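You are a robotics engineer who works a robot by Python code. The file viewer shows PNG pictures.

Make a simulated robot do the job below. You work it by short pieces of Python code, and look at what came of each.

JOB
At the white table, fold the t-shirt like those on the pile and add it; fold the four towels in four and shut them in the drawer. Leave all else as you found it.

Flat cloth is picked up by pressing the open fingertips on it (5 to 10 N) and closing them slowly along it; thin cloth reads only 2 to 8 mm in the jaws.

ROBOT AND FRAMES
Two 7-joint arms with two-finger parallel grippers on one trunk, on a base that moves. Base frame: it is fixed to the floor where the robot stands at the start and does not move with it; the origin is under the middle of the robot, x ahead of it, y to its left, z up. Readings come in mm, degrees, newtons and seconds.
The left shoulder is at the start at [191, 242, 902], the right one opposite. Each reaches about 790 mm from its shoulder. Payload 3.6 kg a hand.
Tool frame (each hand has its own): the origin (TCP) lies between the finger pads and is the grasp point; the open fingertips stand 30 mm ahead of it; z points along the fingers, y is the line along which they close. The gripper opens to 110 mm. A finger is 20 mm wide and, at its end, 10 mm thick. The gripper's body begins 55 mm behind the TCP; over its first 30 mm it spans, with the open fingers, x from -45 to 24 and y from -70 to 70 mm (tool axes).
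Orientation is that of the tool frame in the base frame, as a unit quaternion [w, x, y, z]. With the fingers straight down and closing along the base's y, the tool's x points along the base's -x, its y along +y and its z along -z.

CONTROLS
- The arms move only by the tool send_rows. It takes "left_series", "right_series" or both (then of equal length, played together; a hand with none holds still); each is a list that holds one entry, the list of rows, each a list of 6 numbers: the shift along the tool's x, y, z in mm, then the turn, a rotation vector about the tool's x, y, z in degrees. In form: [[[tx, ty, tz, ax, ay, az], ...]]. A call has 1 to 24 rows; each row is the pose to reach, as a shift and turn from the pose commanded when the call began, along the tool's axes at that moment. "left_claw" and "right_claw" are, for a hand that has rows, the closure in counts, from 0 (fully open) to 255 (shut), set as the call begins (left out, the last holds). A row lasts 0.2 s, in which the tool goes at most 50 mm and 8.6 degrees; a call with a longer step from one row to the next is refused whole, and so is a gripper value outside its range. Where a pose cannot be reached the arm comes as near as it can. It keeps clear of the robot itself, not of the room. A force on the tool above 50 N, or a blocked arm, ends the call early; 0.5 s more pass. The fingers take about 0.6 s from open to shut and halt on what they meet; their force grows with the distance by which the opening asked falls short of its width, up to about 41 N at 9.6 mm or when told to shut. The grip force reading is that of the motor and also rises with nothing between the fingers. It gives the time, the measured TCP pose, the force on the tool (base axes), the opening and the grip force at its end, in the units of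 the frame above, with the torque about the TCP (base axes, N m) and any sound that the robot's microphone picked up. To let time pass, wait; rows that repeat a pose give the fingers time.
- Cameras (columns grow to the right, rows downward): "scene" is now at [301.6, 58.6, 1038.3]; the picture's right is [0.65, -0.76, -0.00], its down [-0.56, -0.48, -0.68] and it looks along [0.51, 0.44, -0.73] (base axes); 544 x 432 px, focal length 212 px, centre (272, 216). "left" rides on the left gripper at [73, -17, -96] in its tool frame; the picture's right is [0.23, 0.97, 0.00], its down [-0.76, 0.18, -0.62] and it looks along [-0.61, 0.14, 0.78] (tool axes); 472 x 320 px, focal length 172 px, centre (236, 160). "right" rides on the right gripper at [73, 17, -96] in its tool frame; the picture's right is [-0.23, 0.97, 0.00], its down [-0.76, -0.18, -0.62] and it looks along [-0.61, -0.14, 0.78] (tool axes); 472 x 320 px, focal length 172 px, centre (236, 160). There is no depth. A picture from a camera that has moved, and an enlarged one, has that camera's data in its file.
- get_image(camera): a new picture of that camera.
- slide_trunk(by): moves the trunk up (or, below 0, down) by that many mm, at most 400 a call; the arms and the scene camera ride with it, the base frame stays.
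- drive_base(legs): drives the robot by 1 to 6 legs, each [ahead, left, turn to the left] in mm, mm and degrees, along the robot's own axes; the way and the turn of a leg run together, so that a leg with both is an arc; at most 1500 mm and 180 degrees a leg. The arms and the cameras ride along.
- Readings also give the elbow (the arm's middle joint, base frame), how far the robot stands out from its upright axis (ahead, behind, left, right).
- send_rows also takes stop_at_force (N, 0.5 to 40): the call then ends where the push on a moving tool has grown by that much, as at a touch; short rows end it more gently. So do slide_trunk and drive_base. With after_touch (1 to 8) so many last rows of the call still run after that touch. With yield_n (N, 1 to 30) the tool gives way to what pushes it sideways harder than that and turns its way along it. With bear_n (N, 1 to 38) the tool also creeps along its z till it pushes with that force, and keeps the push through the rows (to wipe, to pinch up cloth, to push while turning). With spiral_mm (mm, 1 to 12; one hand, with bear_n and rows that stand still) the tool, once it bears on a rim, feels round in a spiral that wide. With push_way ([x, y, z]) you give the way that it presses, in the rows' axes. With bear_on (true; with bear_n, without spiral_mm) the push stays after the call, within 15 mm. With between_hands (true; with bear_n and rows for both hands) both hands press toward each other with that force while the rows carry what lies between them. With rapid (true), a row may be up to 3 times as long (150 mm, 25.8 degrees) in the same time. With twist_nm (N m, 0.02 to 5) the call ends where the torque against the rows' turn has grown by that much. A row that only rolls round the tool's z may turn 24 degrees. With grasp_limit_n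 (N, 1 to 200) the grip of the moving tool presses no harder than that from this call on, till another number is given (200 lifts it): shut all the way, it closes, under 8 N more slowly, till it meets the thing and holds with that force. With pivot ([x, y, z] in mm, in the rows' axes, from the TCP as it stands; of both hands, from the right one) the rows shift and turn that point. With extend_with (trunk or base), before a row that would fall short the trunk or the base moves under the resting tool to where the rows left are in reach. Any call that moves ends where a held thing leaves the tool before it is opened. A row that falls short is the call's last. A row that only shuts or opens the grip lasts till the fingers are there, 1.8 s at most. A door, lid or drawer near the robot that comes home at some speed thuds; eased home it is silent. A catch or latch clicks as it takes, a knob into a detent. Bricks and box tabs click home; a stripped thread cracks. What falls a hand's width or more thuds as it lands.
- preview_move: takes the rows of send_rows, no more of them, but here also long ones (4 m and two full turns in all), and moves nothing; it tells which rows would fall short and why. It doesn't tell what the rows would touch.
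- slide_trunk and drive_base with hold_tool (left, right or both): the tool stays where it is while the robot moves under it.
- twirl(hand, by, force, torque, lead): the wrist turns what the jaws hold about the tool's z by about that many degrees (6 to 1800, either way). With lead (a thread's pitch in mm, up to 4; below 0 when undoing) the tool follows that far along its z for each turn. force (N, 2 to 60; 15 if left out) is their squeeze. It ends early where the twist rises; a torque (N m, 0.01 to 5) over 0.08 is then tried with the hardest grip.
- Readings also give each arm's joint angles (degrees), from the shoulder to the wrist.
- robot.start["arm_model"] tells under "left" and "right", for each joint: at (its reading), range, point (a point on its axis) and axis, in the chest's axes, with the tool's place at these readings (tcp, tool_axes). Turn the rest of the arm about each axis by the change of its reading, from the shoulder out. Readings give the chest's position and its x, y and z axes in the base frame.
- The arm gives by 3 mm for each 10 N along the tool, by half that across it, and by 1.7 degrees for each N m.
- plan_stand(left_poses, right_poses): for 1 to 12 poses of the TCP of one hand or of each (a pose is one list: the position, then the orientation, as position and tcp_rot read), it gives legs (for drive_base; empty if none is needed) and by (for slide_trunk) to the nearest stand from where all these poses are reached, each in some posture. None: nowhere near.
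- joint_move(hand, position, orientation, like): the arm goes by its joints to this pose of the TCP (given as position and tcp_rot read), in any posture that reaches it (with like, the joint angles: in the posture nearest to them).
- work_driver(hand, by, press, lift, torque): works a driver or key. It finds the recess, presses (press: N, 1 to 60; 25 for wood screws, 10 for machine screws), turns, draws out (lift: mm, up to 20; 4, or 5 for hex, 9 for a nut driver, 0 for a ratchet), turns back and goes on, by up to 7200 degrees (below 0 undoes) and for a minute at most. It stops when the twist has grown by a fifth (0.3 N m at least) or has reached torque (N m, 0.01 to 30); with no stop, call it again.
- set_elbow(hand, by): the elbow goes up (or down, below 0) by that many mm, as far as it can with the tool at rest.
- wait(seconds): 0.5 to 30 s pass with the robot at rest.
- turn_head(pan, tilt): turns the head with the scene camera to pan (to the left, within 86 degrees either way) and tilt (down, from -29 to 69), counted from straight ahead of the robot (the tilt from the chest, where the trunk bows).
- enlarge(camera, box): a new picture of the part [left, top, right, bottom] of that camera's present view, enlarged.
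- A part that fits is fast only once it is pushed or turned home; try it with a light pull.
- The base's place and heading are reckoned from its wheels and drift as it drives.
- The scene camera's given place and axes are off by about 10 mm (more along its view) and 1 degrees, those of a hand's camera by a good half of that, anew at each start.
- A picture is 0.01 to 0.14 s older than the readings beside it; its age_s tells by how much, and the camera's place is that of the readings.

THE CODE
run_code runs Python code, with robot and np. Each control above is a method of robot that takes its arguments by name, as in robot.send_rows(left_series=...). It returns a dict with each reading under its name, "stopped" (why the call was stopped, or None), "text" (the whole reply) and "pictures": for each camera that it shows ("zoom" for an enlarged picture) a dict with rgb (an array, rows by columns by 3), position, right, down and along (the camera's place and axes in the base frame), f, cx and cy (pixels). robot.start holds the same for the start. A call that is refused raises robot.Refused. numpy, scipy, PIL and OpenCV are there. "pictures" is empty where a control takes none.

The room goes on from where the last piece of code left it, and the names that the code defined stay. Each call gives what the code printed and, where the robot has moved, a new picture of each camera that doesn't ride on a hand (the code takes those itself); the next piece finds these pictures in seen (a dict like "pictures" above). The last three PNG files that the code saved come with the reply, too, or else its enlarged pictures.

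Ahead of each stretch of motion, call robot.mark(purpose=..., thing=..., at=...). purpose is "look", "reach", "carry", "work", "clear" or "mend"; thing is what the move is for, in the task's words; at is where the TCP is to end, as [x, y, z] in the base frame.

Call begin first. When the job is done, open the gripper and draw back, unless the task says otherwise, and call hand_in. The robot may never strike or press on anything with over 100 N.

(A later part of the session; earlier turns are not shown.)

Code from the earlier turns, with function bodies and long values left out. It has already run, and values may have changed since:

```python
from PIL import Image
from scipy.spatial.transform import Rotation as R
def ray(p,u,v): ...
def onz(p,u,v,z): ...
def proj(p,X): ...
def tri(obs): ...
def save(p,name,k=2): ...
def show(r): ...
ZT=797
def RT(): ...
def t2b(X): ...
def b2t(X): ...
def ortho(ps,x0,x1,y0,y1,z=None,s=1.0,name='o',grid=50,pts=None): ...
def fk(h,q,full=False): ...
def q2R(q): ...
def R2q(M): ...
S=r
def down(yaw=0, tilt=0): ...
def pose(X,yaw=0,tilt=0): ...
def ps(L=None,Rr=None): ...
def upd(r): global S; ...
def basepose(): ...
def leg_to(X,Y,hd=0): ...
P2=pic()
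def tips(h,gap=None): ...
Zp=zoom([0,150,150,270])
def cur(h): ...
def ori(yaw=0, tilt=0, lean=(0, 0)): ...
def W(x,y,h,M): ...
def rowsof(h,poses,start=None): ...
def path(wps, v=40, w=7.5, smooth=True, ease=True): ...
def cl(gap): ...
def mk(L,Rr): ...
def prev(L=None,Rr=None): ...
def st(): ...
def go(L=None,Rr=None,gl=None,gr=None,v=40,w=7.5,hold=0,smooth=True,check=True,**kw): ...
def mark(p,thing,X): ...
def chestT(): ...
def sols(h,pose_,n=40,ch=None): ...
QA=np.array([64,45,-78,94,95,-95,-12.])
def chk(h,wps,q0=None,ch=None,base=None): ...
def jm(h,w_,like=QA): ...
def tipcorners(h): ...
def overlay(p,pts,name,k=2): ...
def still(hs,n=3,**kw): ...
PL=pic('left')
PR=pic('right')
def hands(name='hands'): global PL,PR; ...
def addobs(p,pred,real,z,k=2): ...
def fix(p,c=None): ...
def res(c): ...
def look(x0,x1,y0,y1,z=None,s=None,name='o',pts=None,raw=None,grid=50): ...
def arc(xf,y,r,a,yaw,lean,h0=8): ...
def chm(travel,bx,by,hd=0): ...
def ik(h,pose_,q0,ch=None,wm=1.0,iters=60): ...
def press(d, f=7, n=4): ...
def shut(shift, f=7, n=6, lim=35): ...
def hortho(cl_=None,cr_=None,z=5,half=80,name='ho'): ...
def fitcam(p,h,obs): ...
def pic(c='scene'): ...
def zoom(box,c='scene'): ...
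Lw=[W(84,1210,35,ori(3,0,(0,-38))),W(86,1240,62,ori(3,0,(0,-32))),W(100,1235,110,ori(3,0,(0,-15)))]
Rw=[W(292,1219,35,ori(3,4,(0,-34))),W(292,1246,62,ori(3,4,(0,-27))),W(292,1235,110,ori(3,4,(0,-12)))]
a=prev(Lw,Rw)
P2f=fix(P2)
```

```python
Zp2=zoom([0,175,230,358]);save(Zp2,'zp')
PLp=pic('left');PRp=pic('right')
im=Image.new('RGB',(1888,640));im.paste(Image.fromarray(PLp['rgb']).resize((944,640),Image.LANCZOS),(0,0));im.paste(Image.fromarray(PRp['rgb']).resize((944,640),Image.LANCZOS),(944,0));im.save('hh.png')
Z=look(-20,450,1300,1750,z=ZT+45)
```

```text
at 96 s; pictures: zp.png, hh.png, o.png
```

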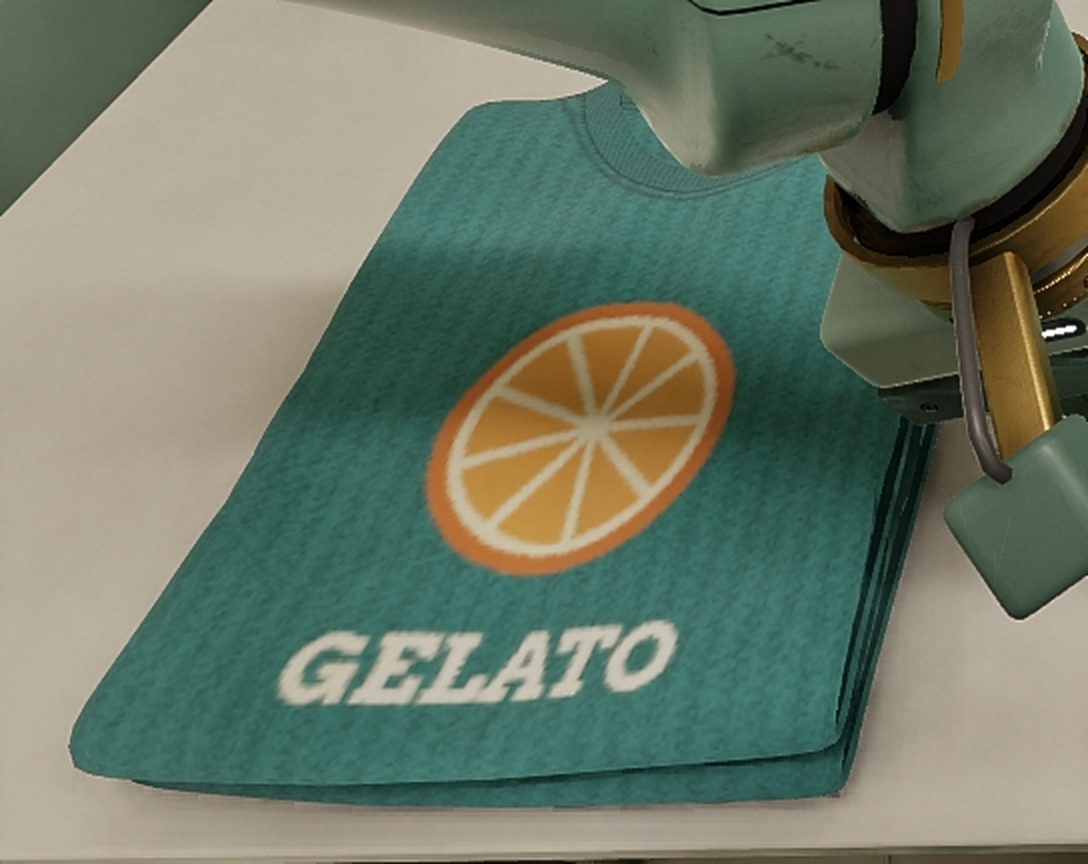

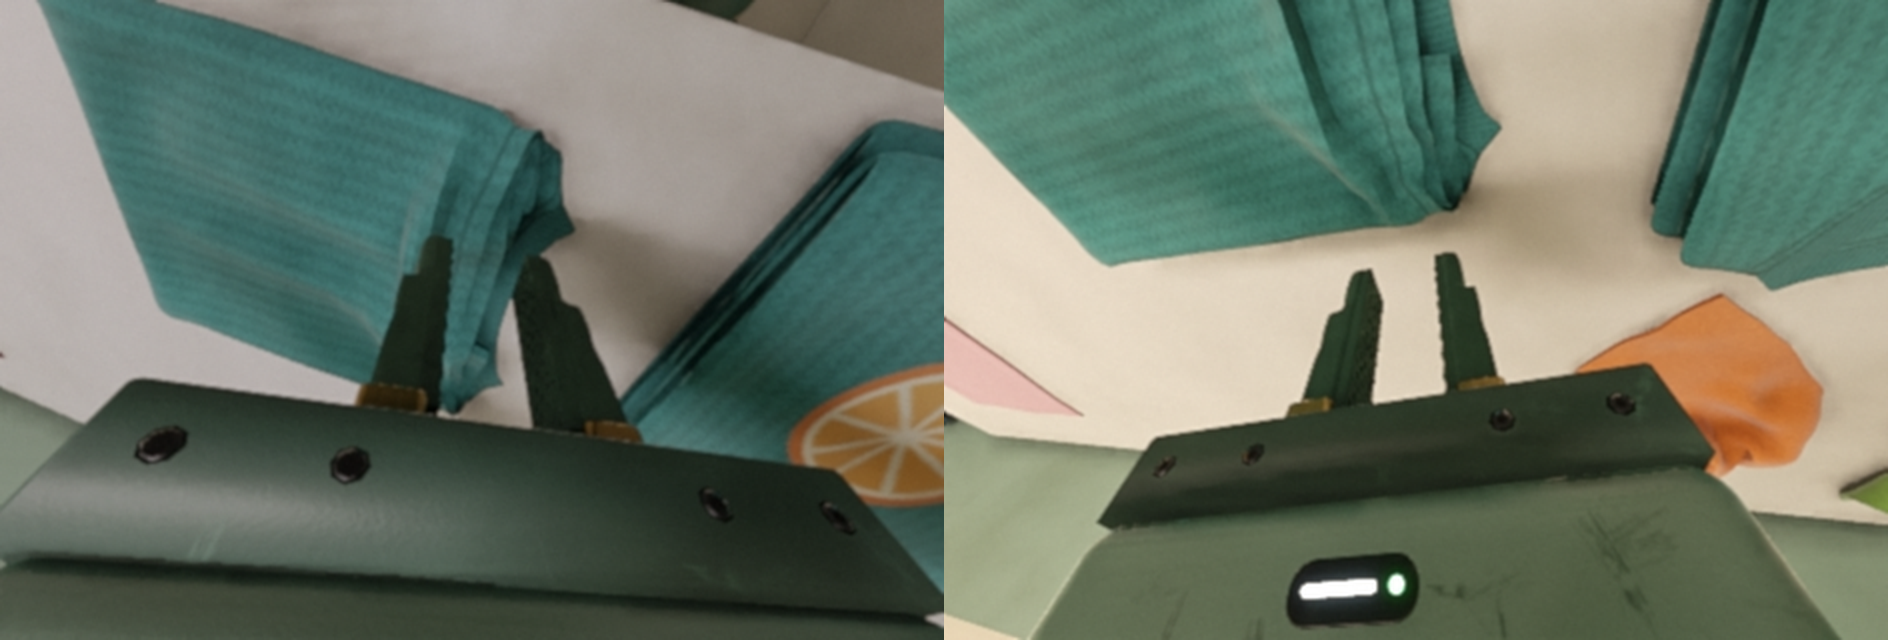

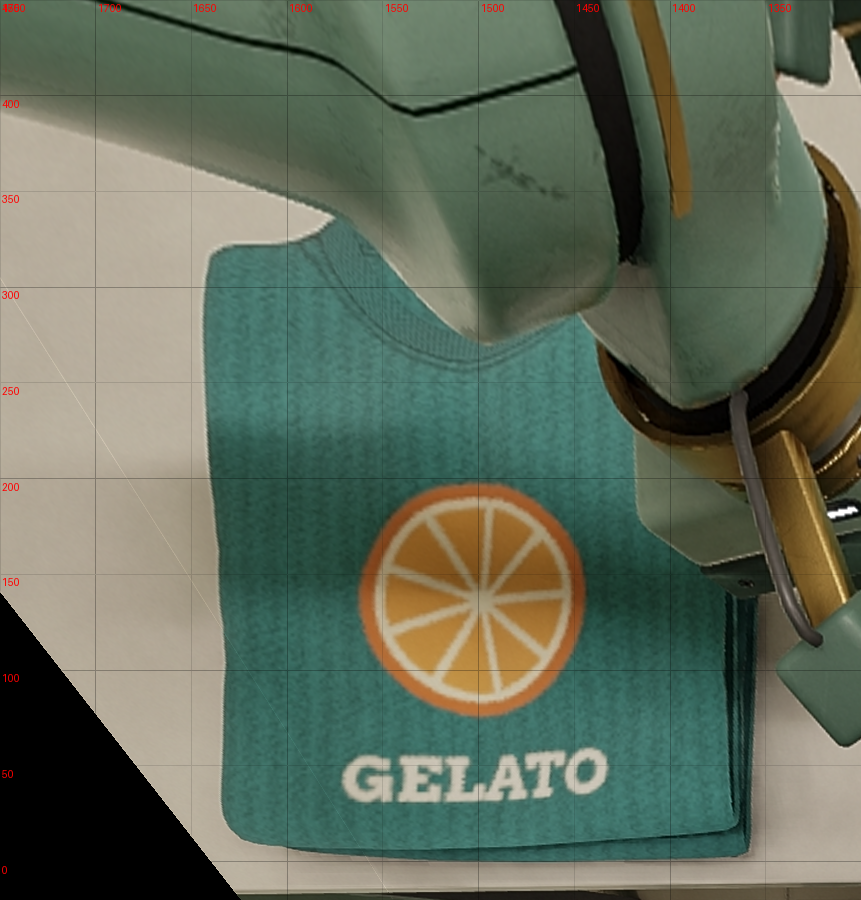

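```python
print(b2t(tri([(Zp2,296,214),(PLp,452.5,220)]))-[0,0,ZT],b2t(tri([(Zp2,296,214),(fix(Zp),228,233)]))-[0,0,ZT])
def chm(travel,bx,by,hd=0):
    pt=np.radians(np.interp(travel,[25,209,324],[28.8,14.05,7.3]));Rz=R.from_euler('z',hd,degrees=True).as_matrix()
    return np.array([bx,by,0])+Rz@np.array([361*np.sin(pt),0,886+travel]),Rz@R.from_euler('y',pt).as_matrix()
for tv in[209,330]:
  print('pick',tv)
  ch=chm(tv,-245,1000)
  ql=chk('left',[W(298,940,3,ori(3)),W(298,1000,100,ori(3)),W(280,1100,250,ori(40)),W(250,1200,370,ori(90))],QA+[0,0,0,0,0,0,90],ch=ch)
  qr=chk('right',[W(102,925,3,ori(3)),W(102,985,100,ori(3)),W(140,985,250,ori(40)),W(250,1004,370,ori(90))],QA+[0,0,0,0,0,0,90],ch=ch)
```

```text
[ 144.7 1509.7   31.1] [ 151.2 1517.1   18.1]
pick 209
left [298. 940.   3.] e 0 m 20 [  92.   -3.  -86.   66.  112. -108.  106.] elb [ 165. 1197. 1030.]
left [ 298. 1000.  100.] e 0 m 32 [ 107.    9.  -90.   79.  129. -111.  110.] elb [ 173. 1261. 1109.]
left [ 280. 1100.  250.] e 0 m 9 [ 133.   24.  -99.   87.  155. -116.  141.] elb [ 123. 1340. 1232.]
left [ 250. 1200.  370.] e 43 m 2 [ 162.   36. -120.   93.  162. -109.  170.] elb [  17. 1402. 1310.]
right [102. 925.   3.] e 0 m 13 [ 101.   26. -103.  131.  108.  -97.  133.] elb [ 153.  644. 1070.]
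right [102. 985. 100.] e 0 m 20 [ 122.   15. -100.  124.  128.  -91.  131.] elb [ 158.  708. 1179.]
right [140. 985. 250.] e 0 m 7 [ 132.   17.  -86.  108.  157. -114.   91.] elb [ 131.  697. 1238.]
right [ 250. 1004.  370.] e 27 m 2 [ 134.    6.  -78.   70.  162. -137.   32.] elb [ 129.  753. 1253.]
pick 330
left [298. 940.   3.] e 0 m 5 [ 72. -18. -78.  26.  89. -92.  75.] elb [  83. 1118. 1097.]
left [ 298. 1000.  100.] e 0 m 26 [  82.    3.  -82.   62.  107. -107.   95.] elb [ 122. 1229. 1133.]
left [ 280. 1100.  250.] e 0 m 29 [ 109.   23.  -97.   84.  135. -107.  135.] elb [ 113. 1336. 1270.]
left [ 250. 1200.  370.] e 0 m 2 [ 139.   34. -119.   90.  157. -106.  170.] elb [  34. 1393. 1385.]
right [102. 925.   3.] e 0 m 31 [  64.   27.  -91.  113.   89. -105.  117.] elb [  61.  640. 1052.]
right [102. 985. 100.] e 0 m 30 [  88.   16. -100.  114.  107.  -99.  127.] elb [ 123.  700. 1161.]
right [140. 985. 250.] e 0 m 30 [ 109.   17.  -93.  109.  134. -105.   85.] elb [ 121.  696. 1276.]
right [ 250. 1004.  370.] e 0 m 12 [ 117.    6.  -87.   70.  152. -126.   21.] elb [ 114.  757. 1322.]
at 96 s; pictures: none, as the robot has not moved
```

```python
mark('reach','t-shirt',[305,941,3])
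r=upd(robot.drive_base(legs=[leg_to(-245,1000)],hold_tool='left'));st()
Lw=[W(200,1200,105,ori(-55)),W(300,1090,90,ori(-125)),W(305,945,55,ori(-176,0,(0,5)))]
Rw=[W(205,945,100,ori(4)),W(110,925,80,ori(4,0,(0,3))),W(100,926,55,ori(4,0,(0,5)))]
a=prev(Lw,Rw)
if 'every row' in a['text']:
    go(Lw,Rw,gl=46,gr=46,w=8);st()
    hortho((300,940),(110,925),z=12);hands()
```

```text
left tip [  98.8 1235.6  109.6] z [ -0. -26. -97.] y [ -5.  96. -26.] F [-0.1 -0.4 -0.2] gap 26.0 gf 0.0 q [105.  56. -84. 144. 124. -94. 119.] elb [  60. 1578. 1099.]
right tip [ 292.  1116.5  110.3] z [  7. -20. -98.] y [ -5.  98. -20.] F [-0.5 -0.2  0.4] gap 26.0 gf 0.0 q [ 111.   -2.  -94.   73.  132. -121.  112.] elb [ 169.  891. 1128.]
base [-244.9 1094.6   -0.2] t 98.9 stopped None
left hand would fall short: row 3 (row 3: joint 2 at its end (1 is at the shoulder); short by 26.0 mm and 8.0 degrees; no clear posture reaches the last pose from here; it does with the base 141.0 mm ahead and -141.0 to the left; with extend_with the robot looks for a place from which the rows are in reach)
at 99 s; pictures: scene
```

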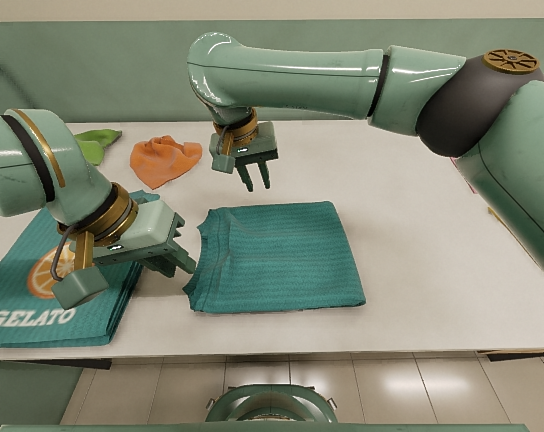

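```python
Lw=[W(200,1230,105,ori(-55)),W(300,1160,90,ori(-125)),W(305,1036,60,ori(-176,0,(0,5)))]
Rw=[W(205,1040,100,ori(4)),W(110,1020,80,ori(4,0,(0,3))),W(100,1021,60,ori(4,0,(0,5)))]
a=prev(Lw,Rw)
if 'every row' in a['text']:
    go(Lw,Rw,gl=46,gr=46,w=8)
    r=upd(robot.drive_base(legs=[leg_to(-245,1000)]));st()
    hortho((300,940),(110,925),z=12);hands()
```

```text
every row is in reach
left tip [305.5 941.7  60.6] z [  -0.    9. -100.] y [  8. -99.  -9.] F [-0.4 -0.6 -0.3] gap 46.0 gf 0.0 q [  88.  -10.  -66.   60.  114. -139.  -60.] elb [ 155. 1163. 1021.]
right tip [100.4 925.8  60.1] z [   0.    8. -100.] y [-8. 99.  8.] F [-0.4 -0.4  0.2] gap 46.0 gf 0.0 q [ 102.   31.  -91.  136.  118. -103.  132.] elb [ 143.  622. 1080.]
base [-245.7 1001.2    0.2] t 105.7 stopped None
at 106 s; pictures: scene, ho.png, hands.png
```

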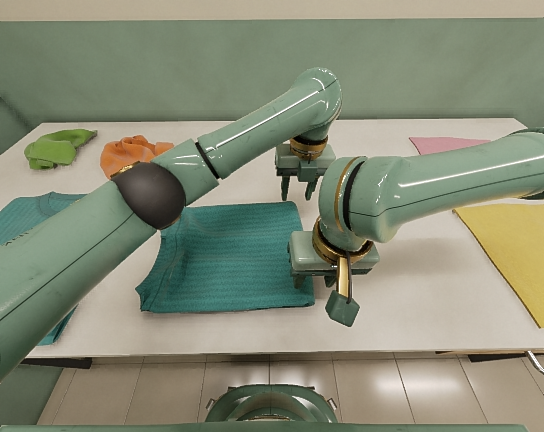

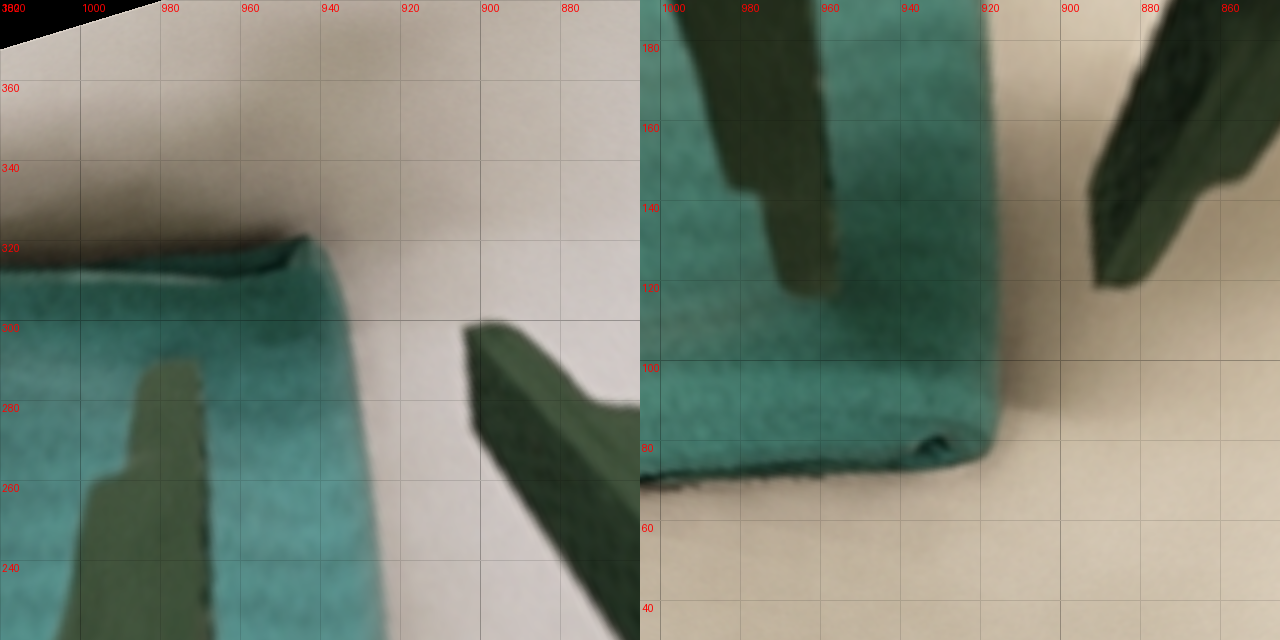

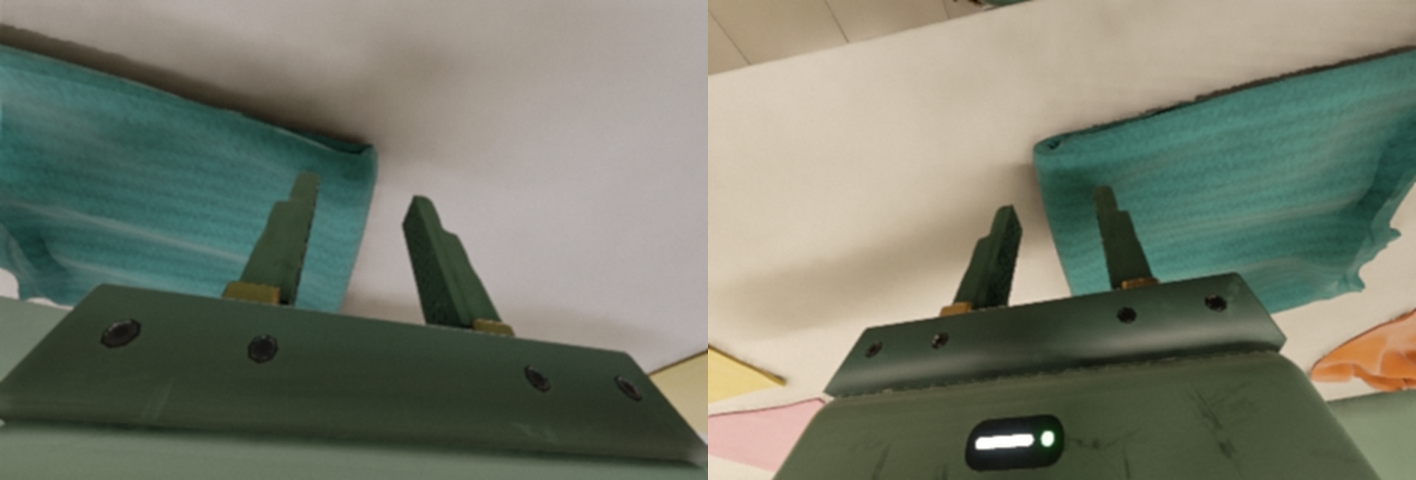

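```python
ML=ori(-175,0,(0,5));MR=ori(3,0,(0,5))
mark('work','t-shirt',[298,950,3])
go(W(298,950,24,ML),W(103,933,24,MR),v=25)
press({'left':W(298,950,9,ML),'right':W(103,933,9,MR)},f=8,n=5);st();hands('h0')
shut({'left':(-1.3,16),'right':(-1.3,16)},f=8);st();hands()
```

```text
left tip [298.3 950.3   7.8] z [   1.    9. -100.] y [  9. -99.  -9.] F [ 1.2 -1.   8.8] gap 46.0 gf 0.1 q [  81.   -8.  -67.   64.  104. -134.  -63.] elb [ 147. 1174.  984.]
right tip [102.7 933.    5.6] z [   0.    9. -100.] y [-5. 99.  9.] F [ 1.1 -0.7  8.1] gap 46.0 gf 0.1 q [  93.   30.  -95.  133.  106. -100.  131.] elb [ 141.  626. 1037.]
base [-245.7 1001.2    0.2] t 107.9 stopped None
left tip [296.6 965.2   9.7] z [   0.    8. -100.] y [  9. -99.  -8.] F [ 0.  -0.7  8.2] gap 6.9 gf 36.6 q [  81.   -4.  -67.   68.  107. -135.  -61.] elb [ 149. 1192.  981.]
right tip [101.9 949.7   8.5] z [   0.    9. -100.] y [-6. 99.  9.] F [-0.4 -0.4 10.1] gap 6.4 gf 37.3 q [  94.   27.  -96.  131.  107. -100.  133.] elb [ 150.  646. 1041.]
base [-245.7 1001.2    0.2] t 110.0 stopped None
at 110 s; pictures: scene, h0.png, hands.png
```

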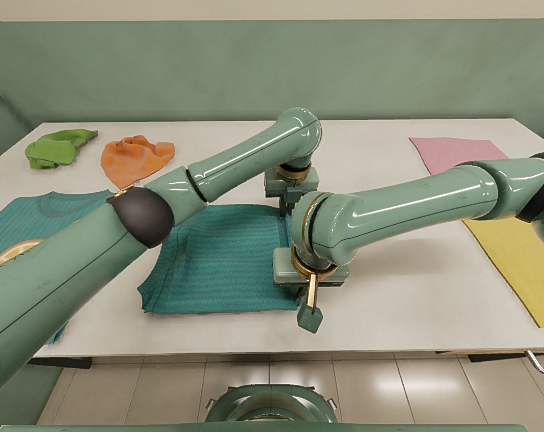

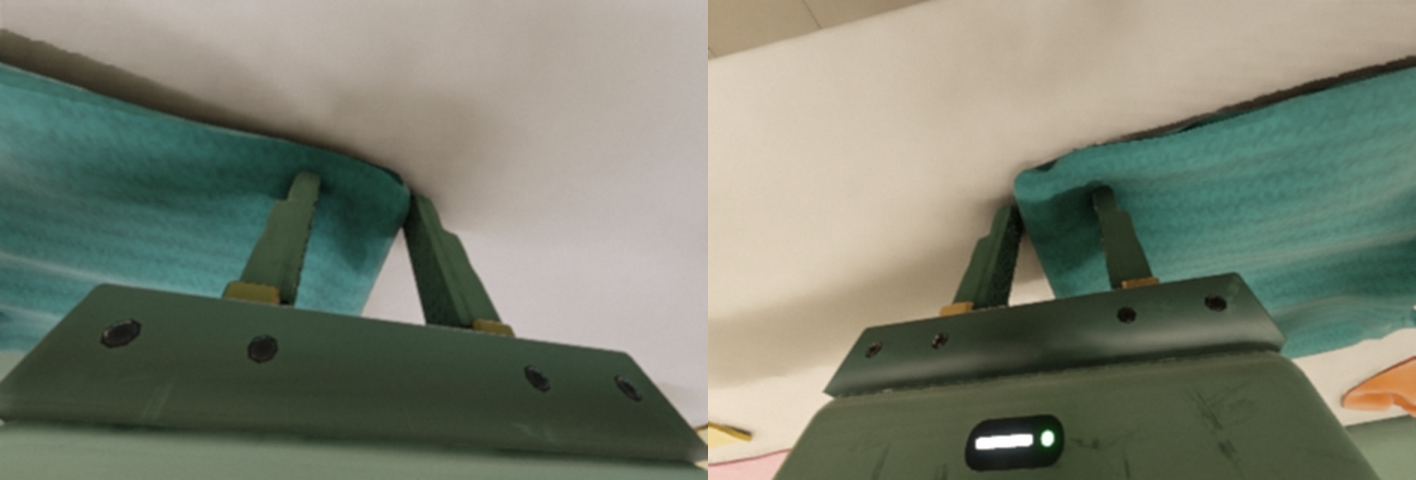

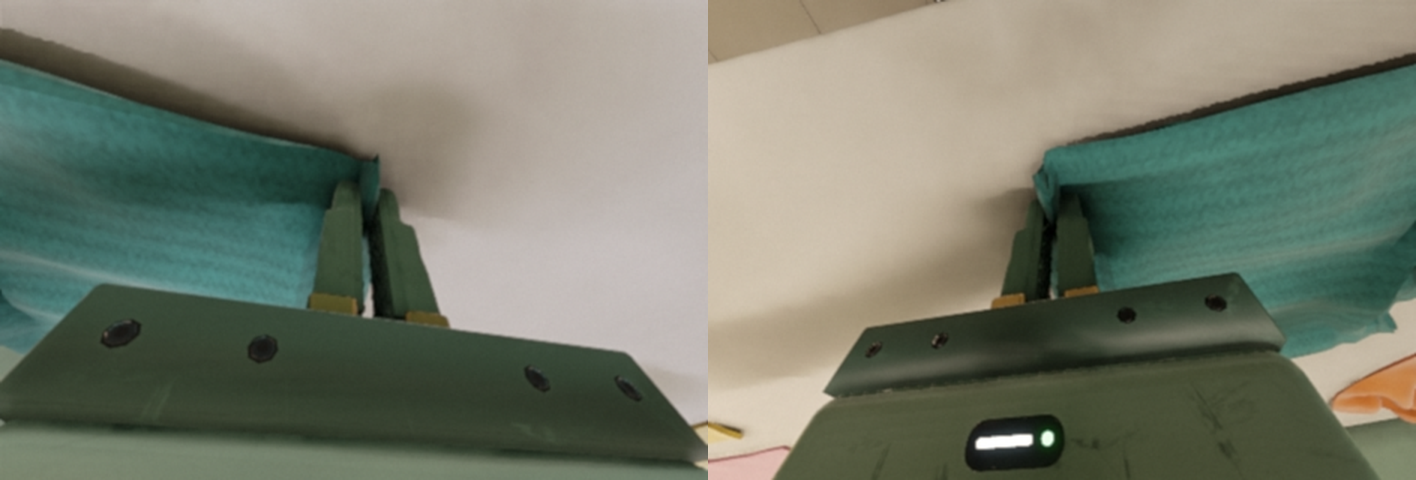

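```python
ML0=ori(-175.5);MR0=ori(3.5)
Lw=[W(297,985,55,ML0),W(300,1035,140,ML0),W(305,1075,220,ML0)]
Rw=[W(102,970,55,MR0),W(105,1020,140,MR0),W(110,1060,220,MR0)]
a=prev(Lw,Rw)
if 'every row' in a['text']:
    mark('carry','t-shirt',[305,1075,420]);go(Lw,Rw,v=28);st();hands('h0')
    r=upd(robot.slide_trunk(by=190));st();hands();save(pic(),'scene')
```

```text
every row is in reach
left tip [ 305.2 1075.2  217.7] z [  -0.    1. -100.] y [   8. -100.   -1.] F [-0.4 -0.1 -0.7] gap 6.7 gf 35.8 q [ 112.   17.  -75.   80.  148. -140.  -57.] elb [ 163. 1307. 1142.]
right tip [ 110.4 1060.5  216.7] z [  -0.    0. -100.] y [ -5. 100.   0.] F [-0.  -0.2 -0.3] gap 6.2 gf 36.2 q [ 127.    3.  -84.  104.  150. -111.  136.] elb [ 148.  774. 1218.]
base [-245.7 1001.2    0.2] t 112.4 stopped None
left tip [ 306.1 1075.4  406. ] z [   0.    1. -100.] y [   8. -100.   -1.] F [-0.6 -0.  -1. ] gap 6.7 gf 35.1 q [ 104.   10.  -80.   60.  142. -134.  -75.] elb [ 107. 1270. 1346.]
right tip [ 110.9 1060.3  404.7] z [  -0.   -0. -100.] y [ -5. 100.  -0.] F [ 0.4 -0.3 -0.6] gap 6.2 gf 36.6 q [ 129.    2. -102.   94.  154.  -95.  111.] elb [  63.  778. 1459.]
base [-245.7 1001.2    0.2] t 115.6 stopped None
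at 116 s; pictures: scene, h0.png, hands.png, scene.png
```

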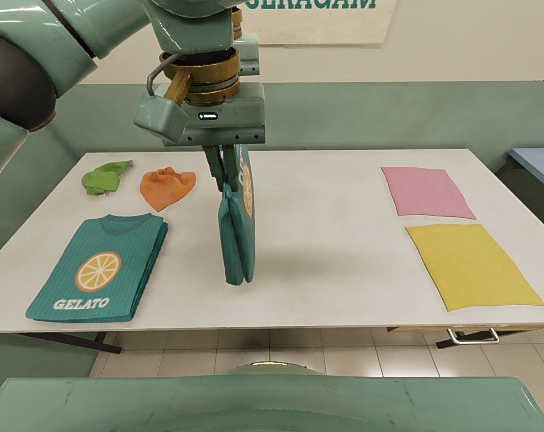

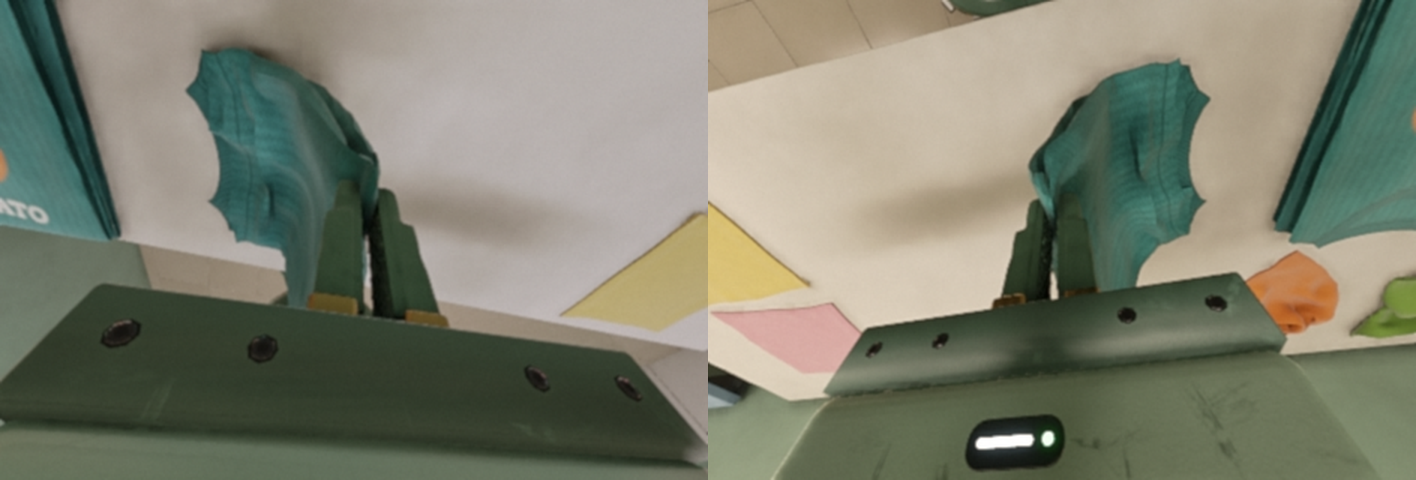

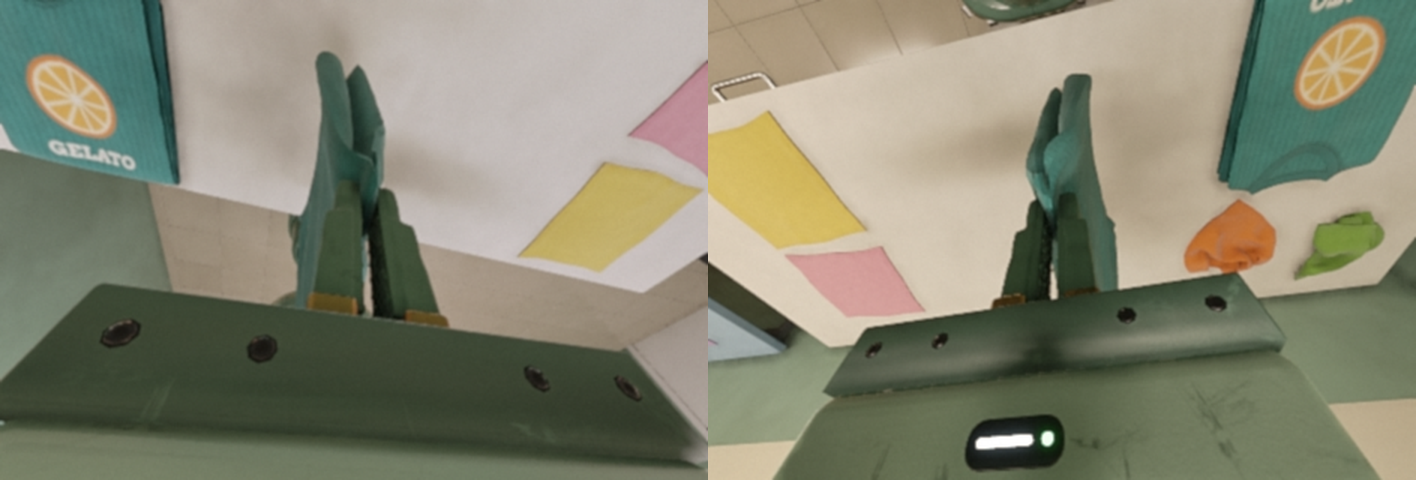

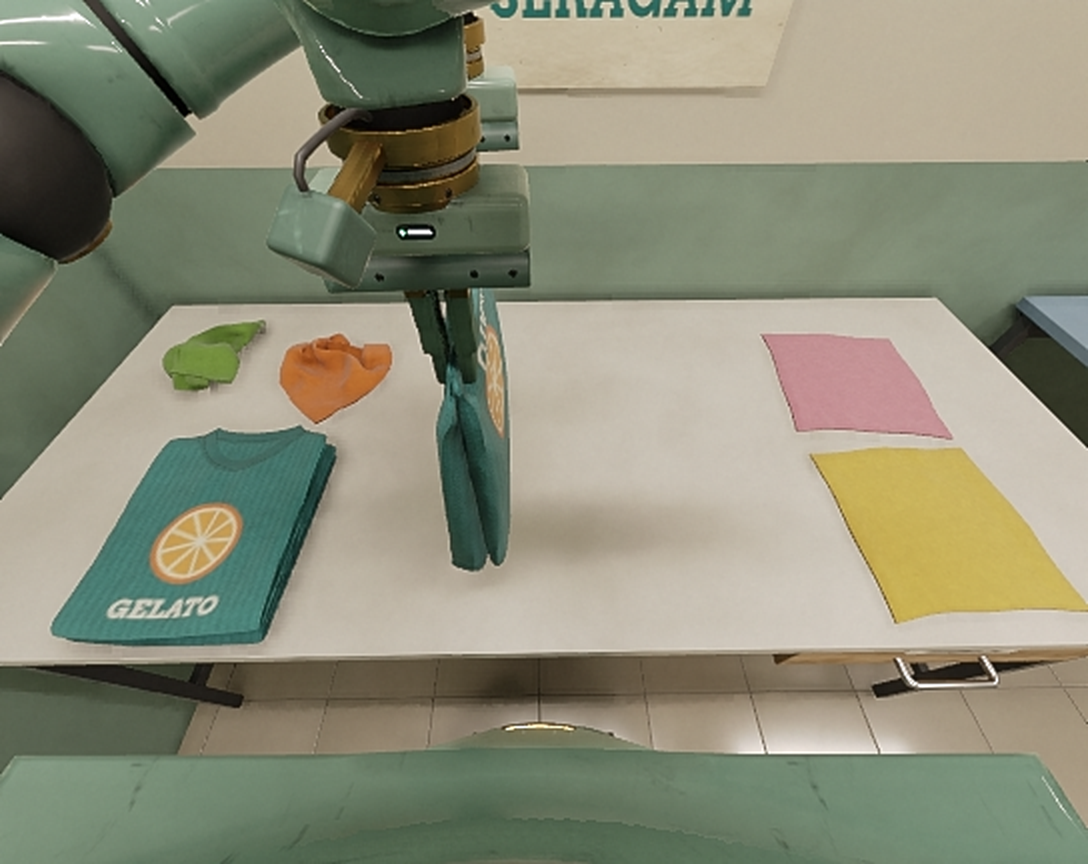

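```python
print(S['trunk travel left (down, up)'],S['chest axes'],b2t(S['chest position']))
def pair(cx,cy,h,ang,lean,d=195.5):
    # ang: direction from the right grip to the left one; lean toward the side the print faces
    u=np.array([np.cos(np.radians(ang)),np.sin(np.radians(ang))]);n=np.array([u[1],-u[0]])*lean
    return W(cx+u[0]*d/2,cy+u[1]*d/2,h,ori(ang-180,0,n)),W(cx-u[0]*d/2,cy-u[1]*d/2,h,ori(ang,0,n))
cp,cM=chestT();bp=basepose()
for bx,by,hd in[(-320,1335,0),(-325,1320,10)]:
    Rz=R.from_euler('z',hd,degrees=True).as_matrix();ch=(np.array([bx,by,0])+Rz@(cp-[bp[0],bp[1],0]),Rz@cM)
    ws=[pair(370,1513,380,92,45),pair(230,1513,250,92,42),pair(60,1513,55,92,45)]
    chk('left',[w_[0] for w_ in ws],QA,ch=ch);chk('right',[w_[1] for w_ in ws],QA,ch=ch)
```

```text
[-400.0, 363.0] [[0.9663, 0.2465, -0.0738], [-0.2472, 0.969, -0.0001], [0.0715, 0.0183, 0.9973]] [-217.4 1000.  1286.6]
left [ 367. 1611.  380.] e 0 m 61 [ 84.  40. -64.  83.  75. -87. -24.] elb [ -21. 1758. 1251.]
left [ 227. 1611.  250.] e 0 m 27 [ 62.  58. -65. 117.  63. -86.  -4.] elb [-108. 1826. 1194.]
left [  57. 1611.   55.] e 0 m 19 [ 13.  61. -63. 125.   6. -71.  15.] elb [-235. 1837. 1116.]
right [ 373. 1415.  380.] e 0 m 9 [ 96. -14. -81.  39.  72. -82. -11.] elb [  22. 1199. 1301.]
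right [ 233. 1415.  250.] e 0 m 22 [  80.   -1.  -88.   84.   67. -104.   26.] elb [  31. 1126. 1212.]
right [  63. 1415.   55.] e 0 m 23 [  29.   -0.  -82.   92.   14. -107.   24.] elb [-136. 1124. 1004.]
left [ 367. 1611.  380.] e 0 m 46 [ 86.  23. -65.  66.  74. -80. -36.] elb [ -47. 1713. 1257.]
left [ 227. 1611.  250.] e 0 m 38 [ 65.  43. -66. 106.  63. -84. -14.] elb [-137. 1794. 1176.]
left [  57. 1611.   55.] e 0 m 26 [ 20.  52. -62. 118.  13. -65.  -3.] elb [-292. 1806. 1087.]
right [ 373. 1415.  380.] e 0 m 24 [ 94.   1. -79.  56.  71. -93.   1.] elb [  69. 1166. 1290.]
right [ 233. 1415.  250.] e 0 m 32 [  82.    9.  -89.   92.   71. -109.   36.] elb [  69. 1121. 1220.]
right [  63. 1415.   55.] e 0 m 27 [  29.    4.  -78.   95.   18. -114.   32.] elb [-103. 1121. 1003.]
at 116 s; pictures: none, as the robot has not moved
```

```python
ws=[pair(240,1085,408,25,5),pair(290,1115,410,50,18),pair(350,1150,410,72,32),pair(410,1175,405,92,46)]
Lw=[w_[0] for w_ in ws];Rw=[w_[1] for w_ in ws]
a=prev(Lw,Rw)
if 'every row' in a['text']:
    mark('carry','t-shirt',[350,1611,405]);go(Lw,Rw,v=25,w=6);st()
    r=upd(robot.drive_base(legs=[leg_to(-310,1338)]));st();print(S['stands out'])
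    hands();save(pic(),'scene');Z=look(-20,500,1250,1800,z=ZT+33)
```

```text
every row is in reach
left tip [ 405.5 1273.2  405.7] z [ 72.   3. -69.] y [69.  3. 72.] F [-0.2 -0.4 -0.6] gap 6.4 gf 35.1 q [ 93.  47. -76.  94.  81. -86. -15.] elb [  34. 1451. 1288.]
right tip [ 413.8 1078.1  406.7] z [ 72.   3. -70.] y [-70.  -2. -72.] F [-0.5  0.  -0.4] gap 6.0 gf 36.0 q [103.  -7. -89.  57.  81. -88.   3.] elb [ 105.  826. 1331.]
base [-245.7 1001.2    0.2] t 120.1 stopped None
left tip [ 342.4 1599.3  405.4] z [ 72.   2. -70.] y [69.  2. 72.] F [-0.1  0.  -0.8] gap 6.4 gf 34.6 q [ 93.  47. -76.  94.  81. -86. -15.] elb [ -28. 1781. 1288.]
right tip [ 348.9 1404.3  406.4] z [ 72.   2. -70.] y [-70.  -2. -72.] F [-0.2 -0.1 -0.5] gap 6.0 gf 35.9 q [103.  -7. -89.  57.  81. -88.   3.] elb [  37. 1154. 1331.]
base [-307.8 1332.5   -0.4] t 123.2 stopped None
[670.0, 310.0, 520.0, 300.0]
at 124 s; pictures: scene, hands.png, scene.png, o.png
```

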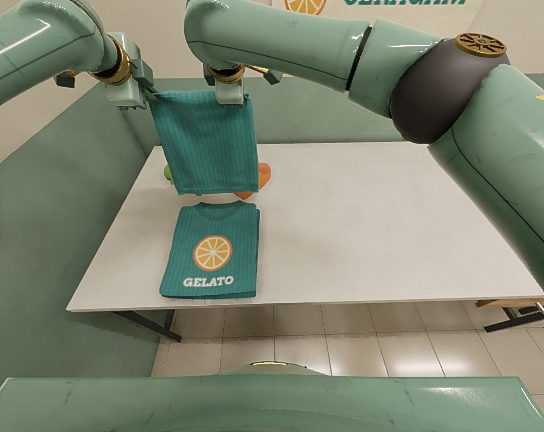

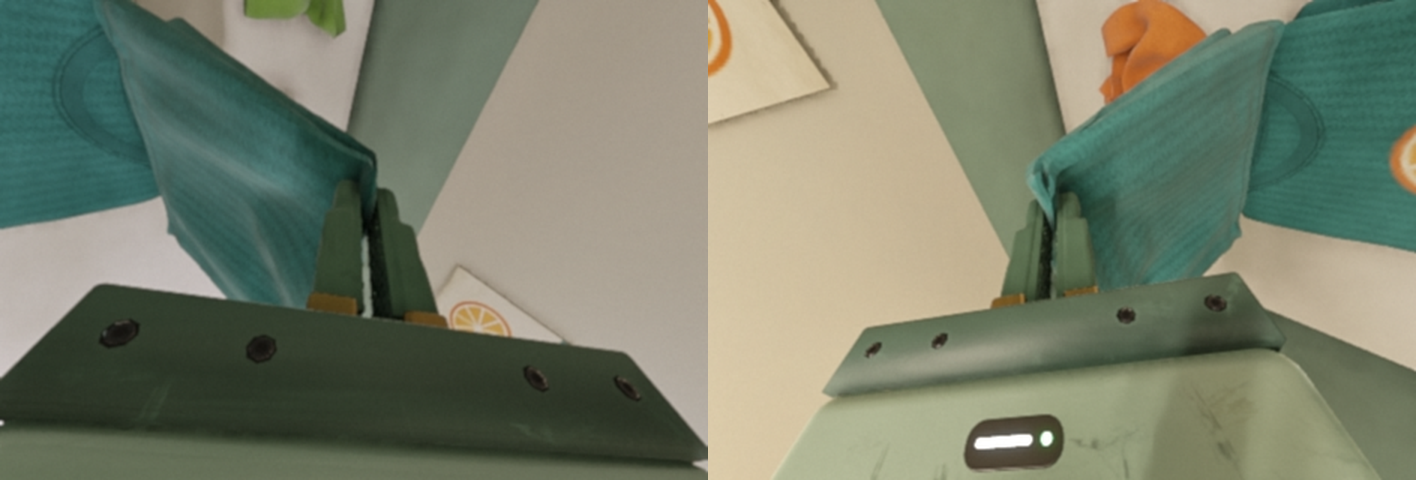

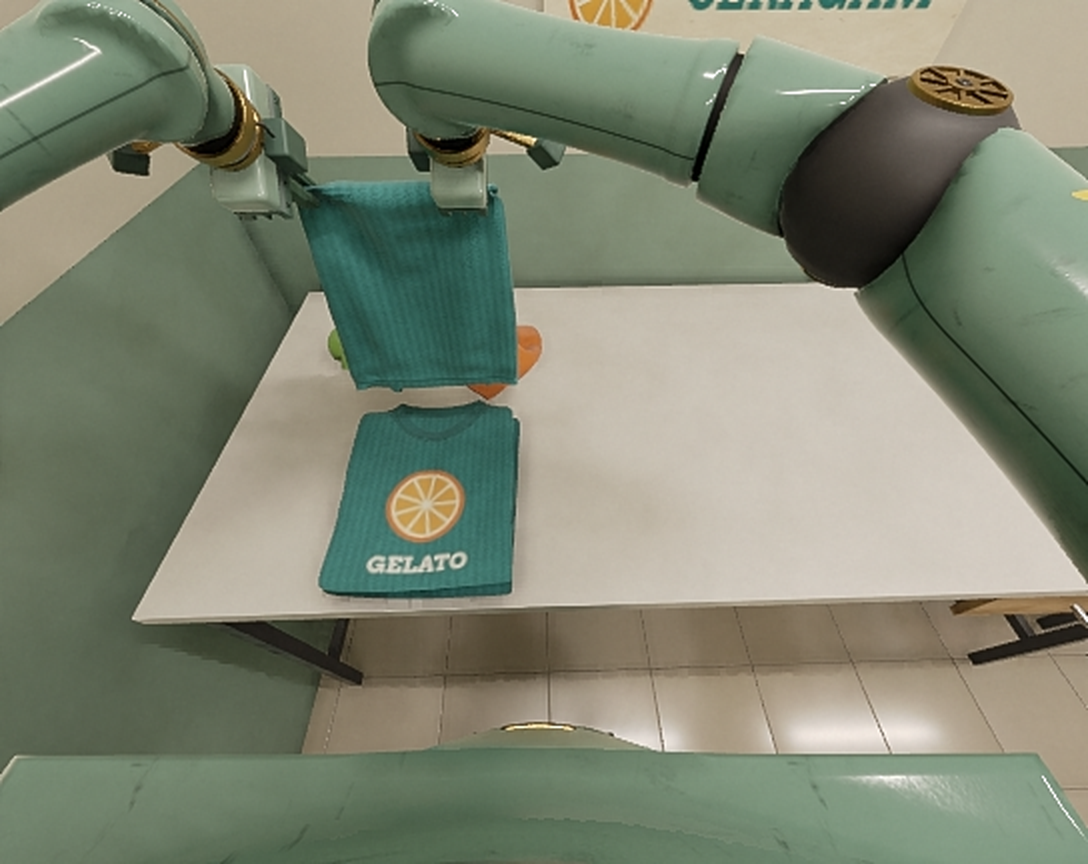

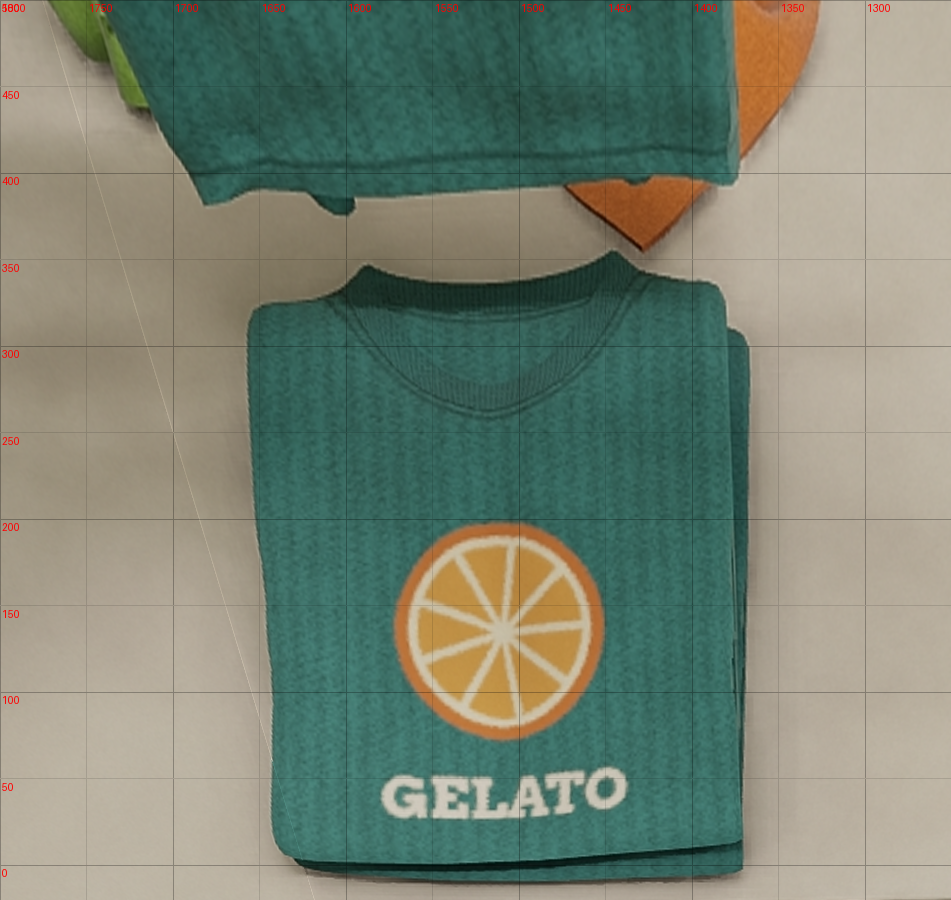

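```python
Ps=pic()
print(b2t(tri([(Ps,517/2,383/2),(PR,(1283-708)/1.5,22/1.5)]))-[0,0,ZT])
print(b2t(tri([(Ps,358/2,388/2),(PR,(1243-708)/1.5,222/1.5)]))-[0,0,ZT])
print(b2t(tri([(Ps,517/2,383/2),(PL,166/1.5,222/1.5)]))-[0,0,ZT])
save(zoom([100,0,330,155],'right'),'zr');save(zoom([40,0,270,155],'left'),'zl')
```

```text
[ 326.9 1367.2  106.4]
[ 321.1 1630.8   91. ]
[ 333.  1376.8   88.5]
at 124 s; pictures: zr.png, zl.png
```

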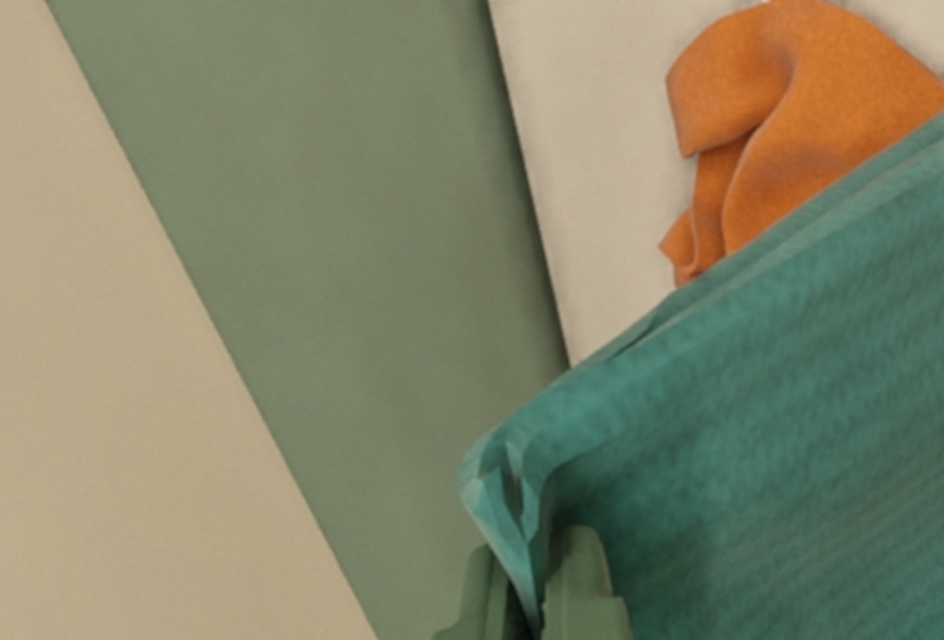

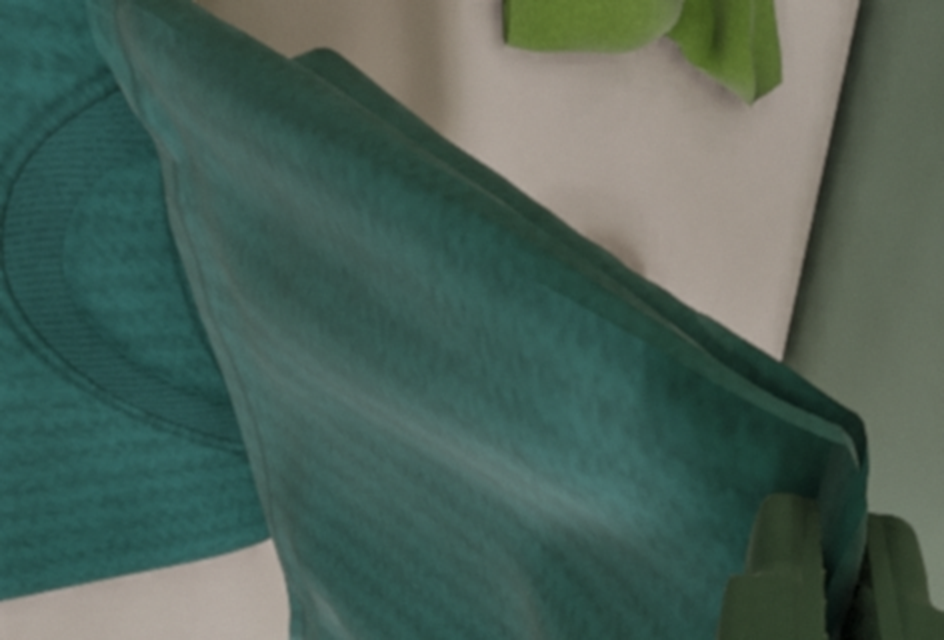

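```python
ws=[pair(352,1520,372,92.3,47),pair(348,1521,343,92.3,47),pair(322,1520,329,92.3,46),pair(268,1518,278,92.3,45),pair(170,1514,182,92.3,44)]
Lw=[w_[0] for w_ in ws];Rw=[w_[1] for w_ in ws]
a=prev(Lw,Rw)
if 'every row' in a['text']:
    mark('carry','t-shirt',[170,1612,182]);go(Lw,Rw,v=18,w=6);st();print(S['stands out'])
    hands();Z=look(-20,500,1250,1800,z=ZT+45,raw='raw')
```

```text
every row is in reach
left tip [ 165.6 1611.5  181.5] z [ 69.   4. -72.] y [72.  3. 69.] F [ 0.1 -0.1  0.1] gap 6.4 gf 34.9 q [ 63.  66. -87. 128.  42. -78.  14.] elb [-129. 1846. 1208.]
right tip [ 174.4 1415.9  181.7] z [ 69.   3. -72.] y [-72.  -3. -69.] F [-0.2  0.  -0.2] gap 6.0 gf 35.8 q [  85.   -3. -108.   93.   66. -100.   48.] elb [  38. 1134. 1225.]
base [-307.8 1332.6   -0.4] t 128.0 stopped None
[490.0, 310.0, 580.0, 300.0]
at 129 s; pictures: scene, hands.png, o.png, raw.png
```

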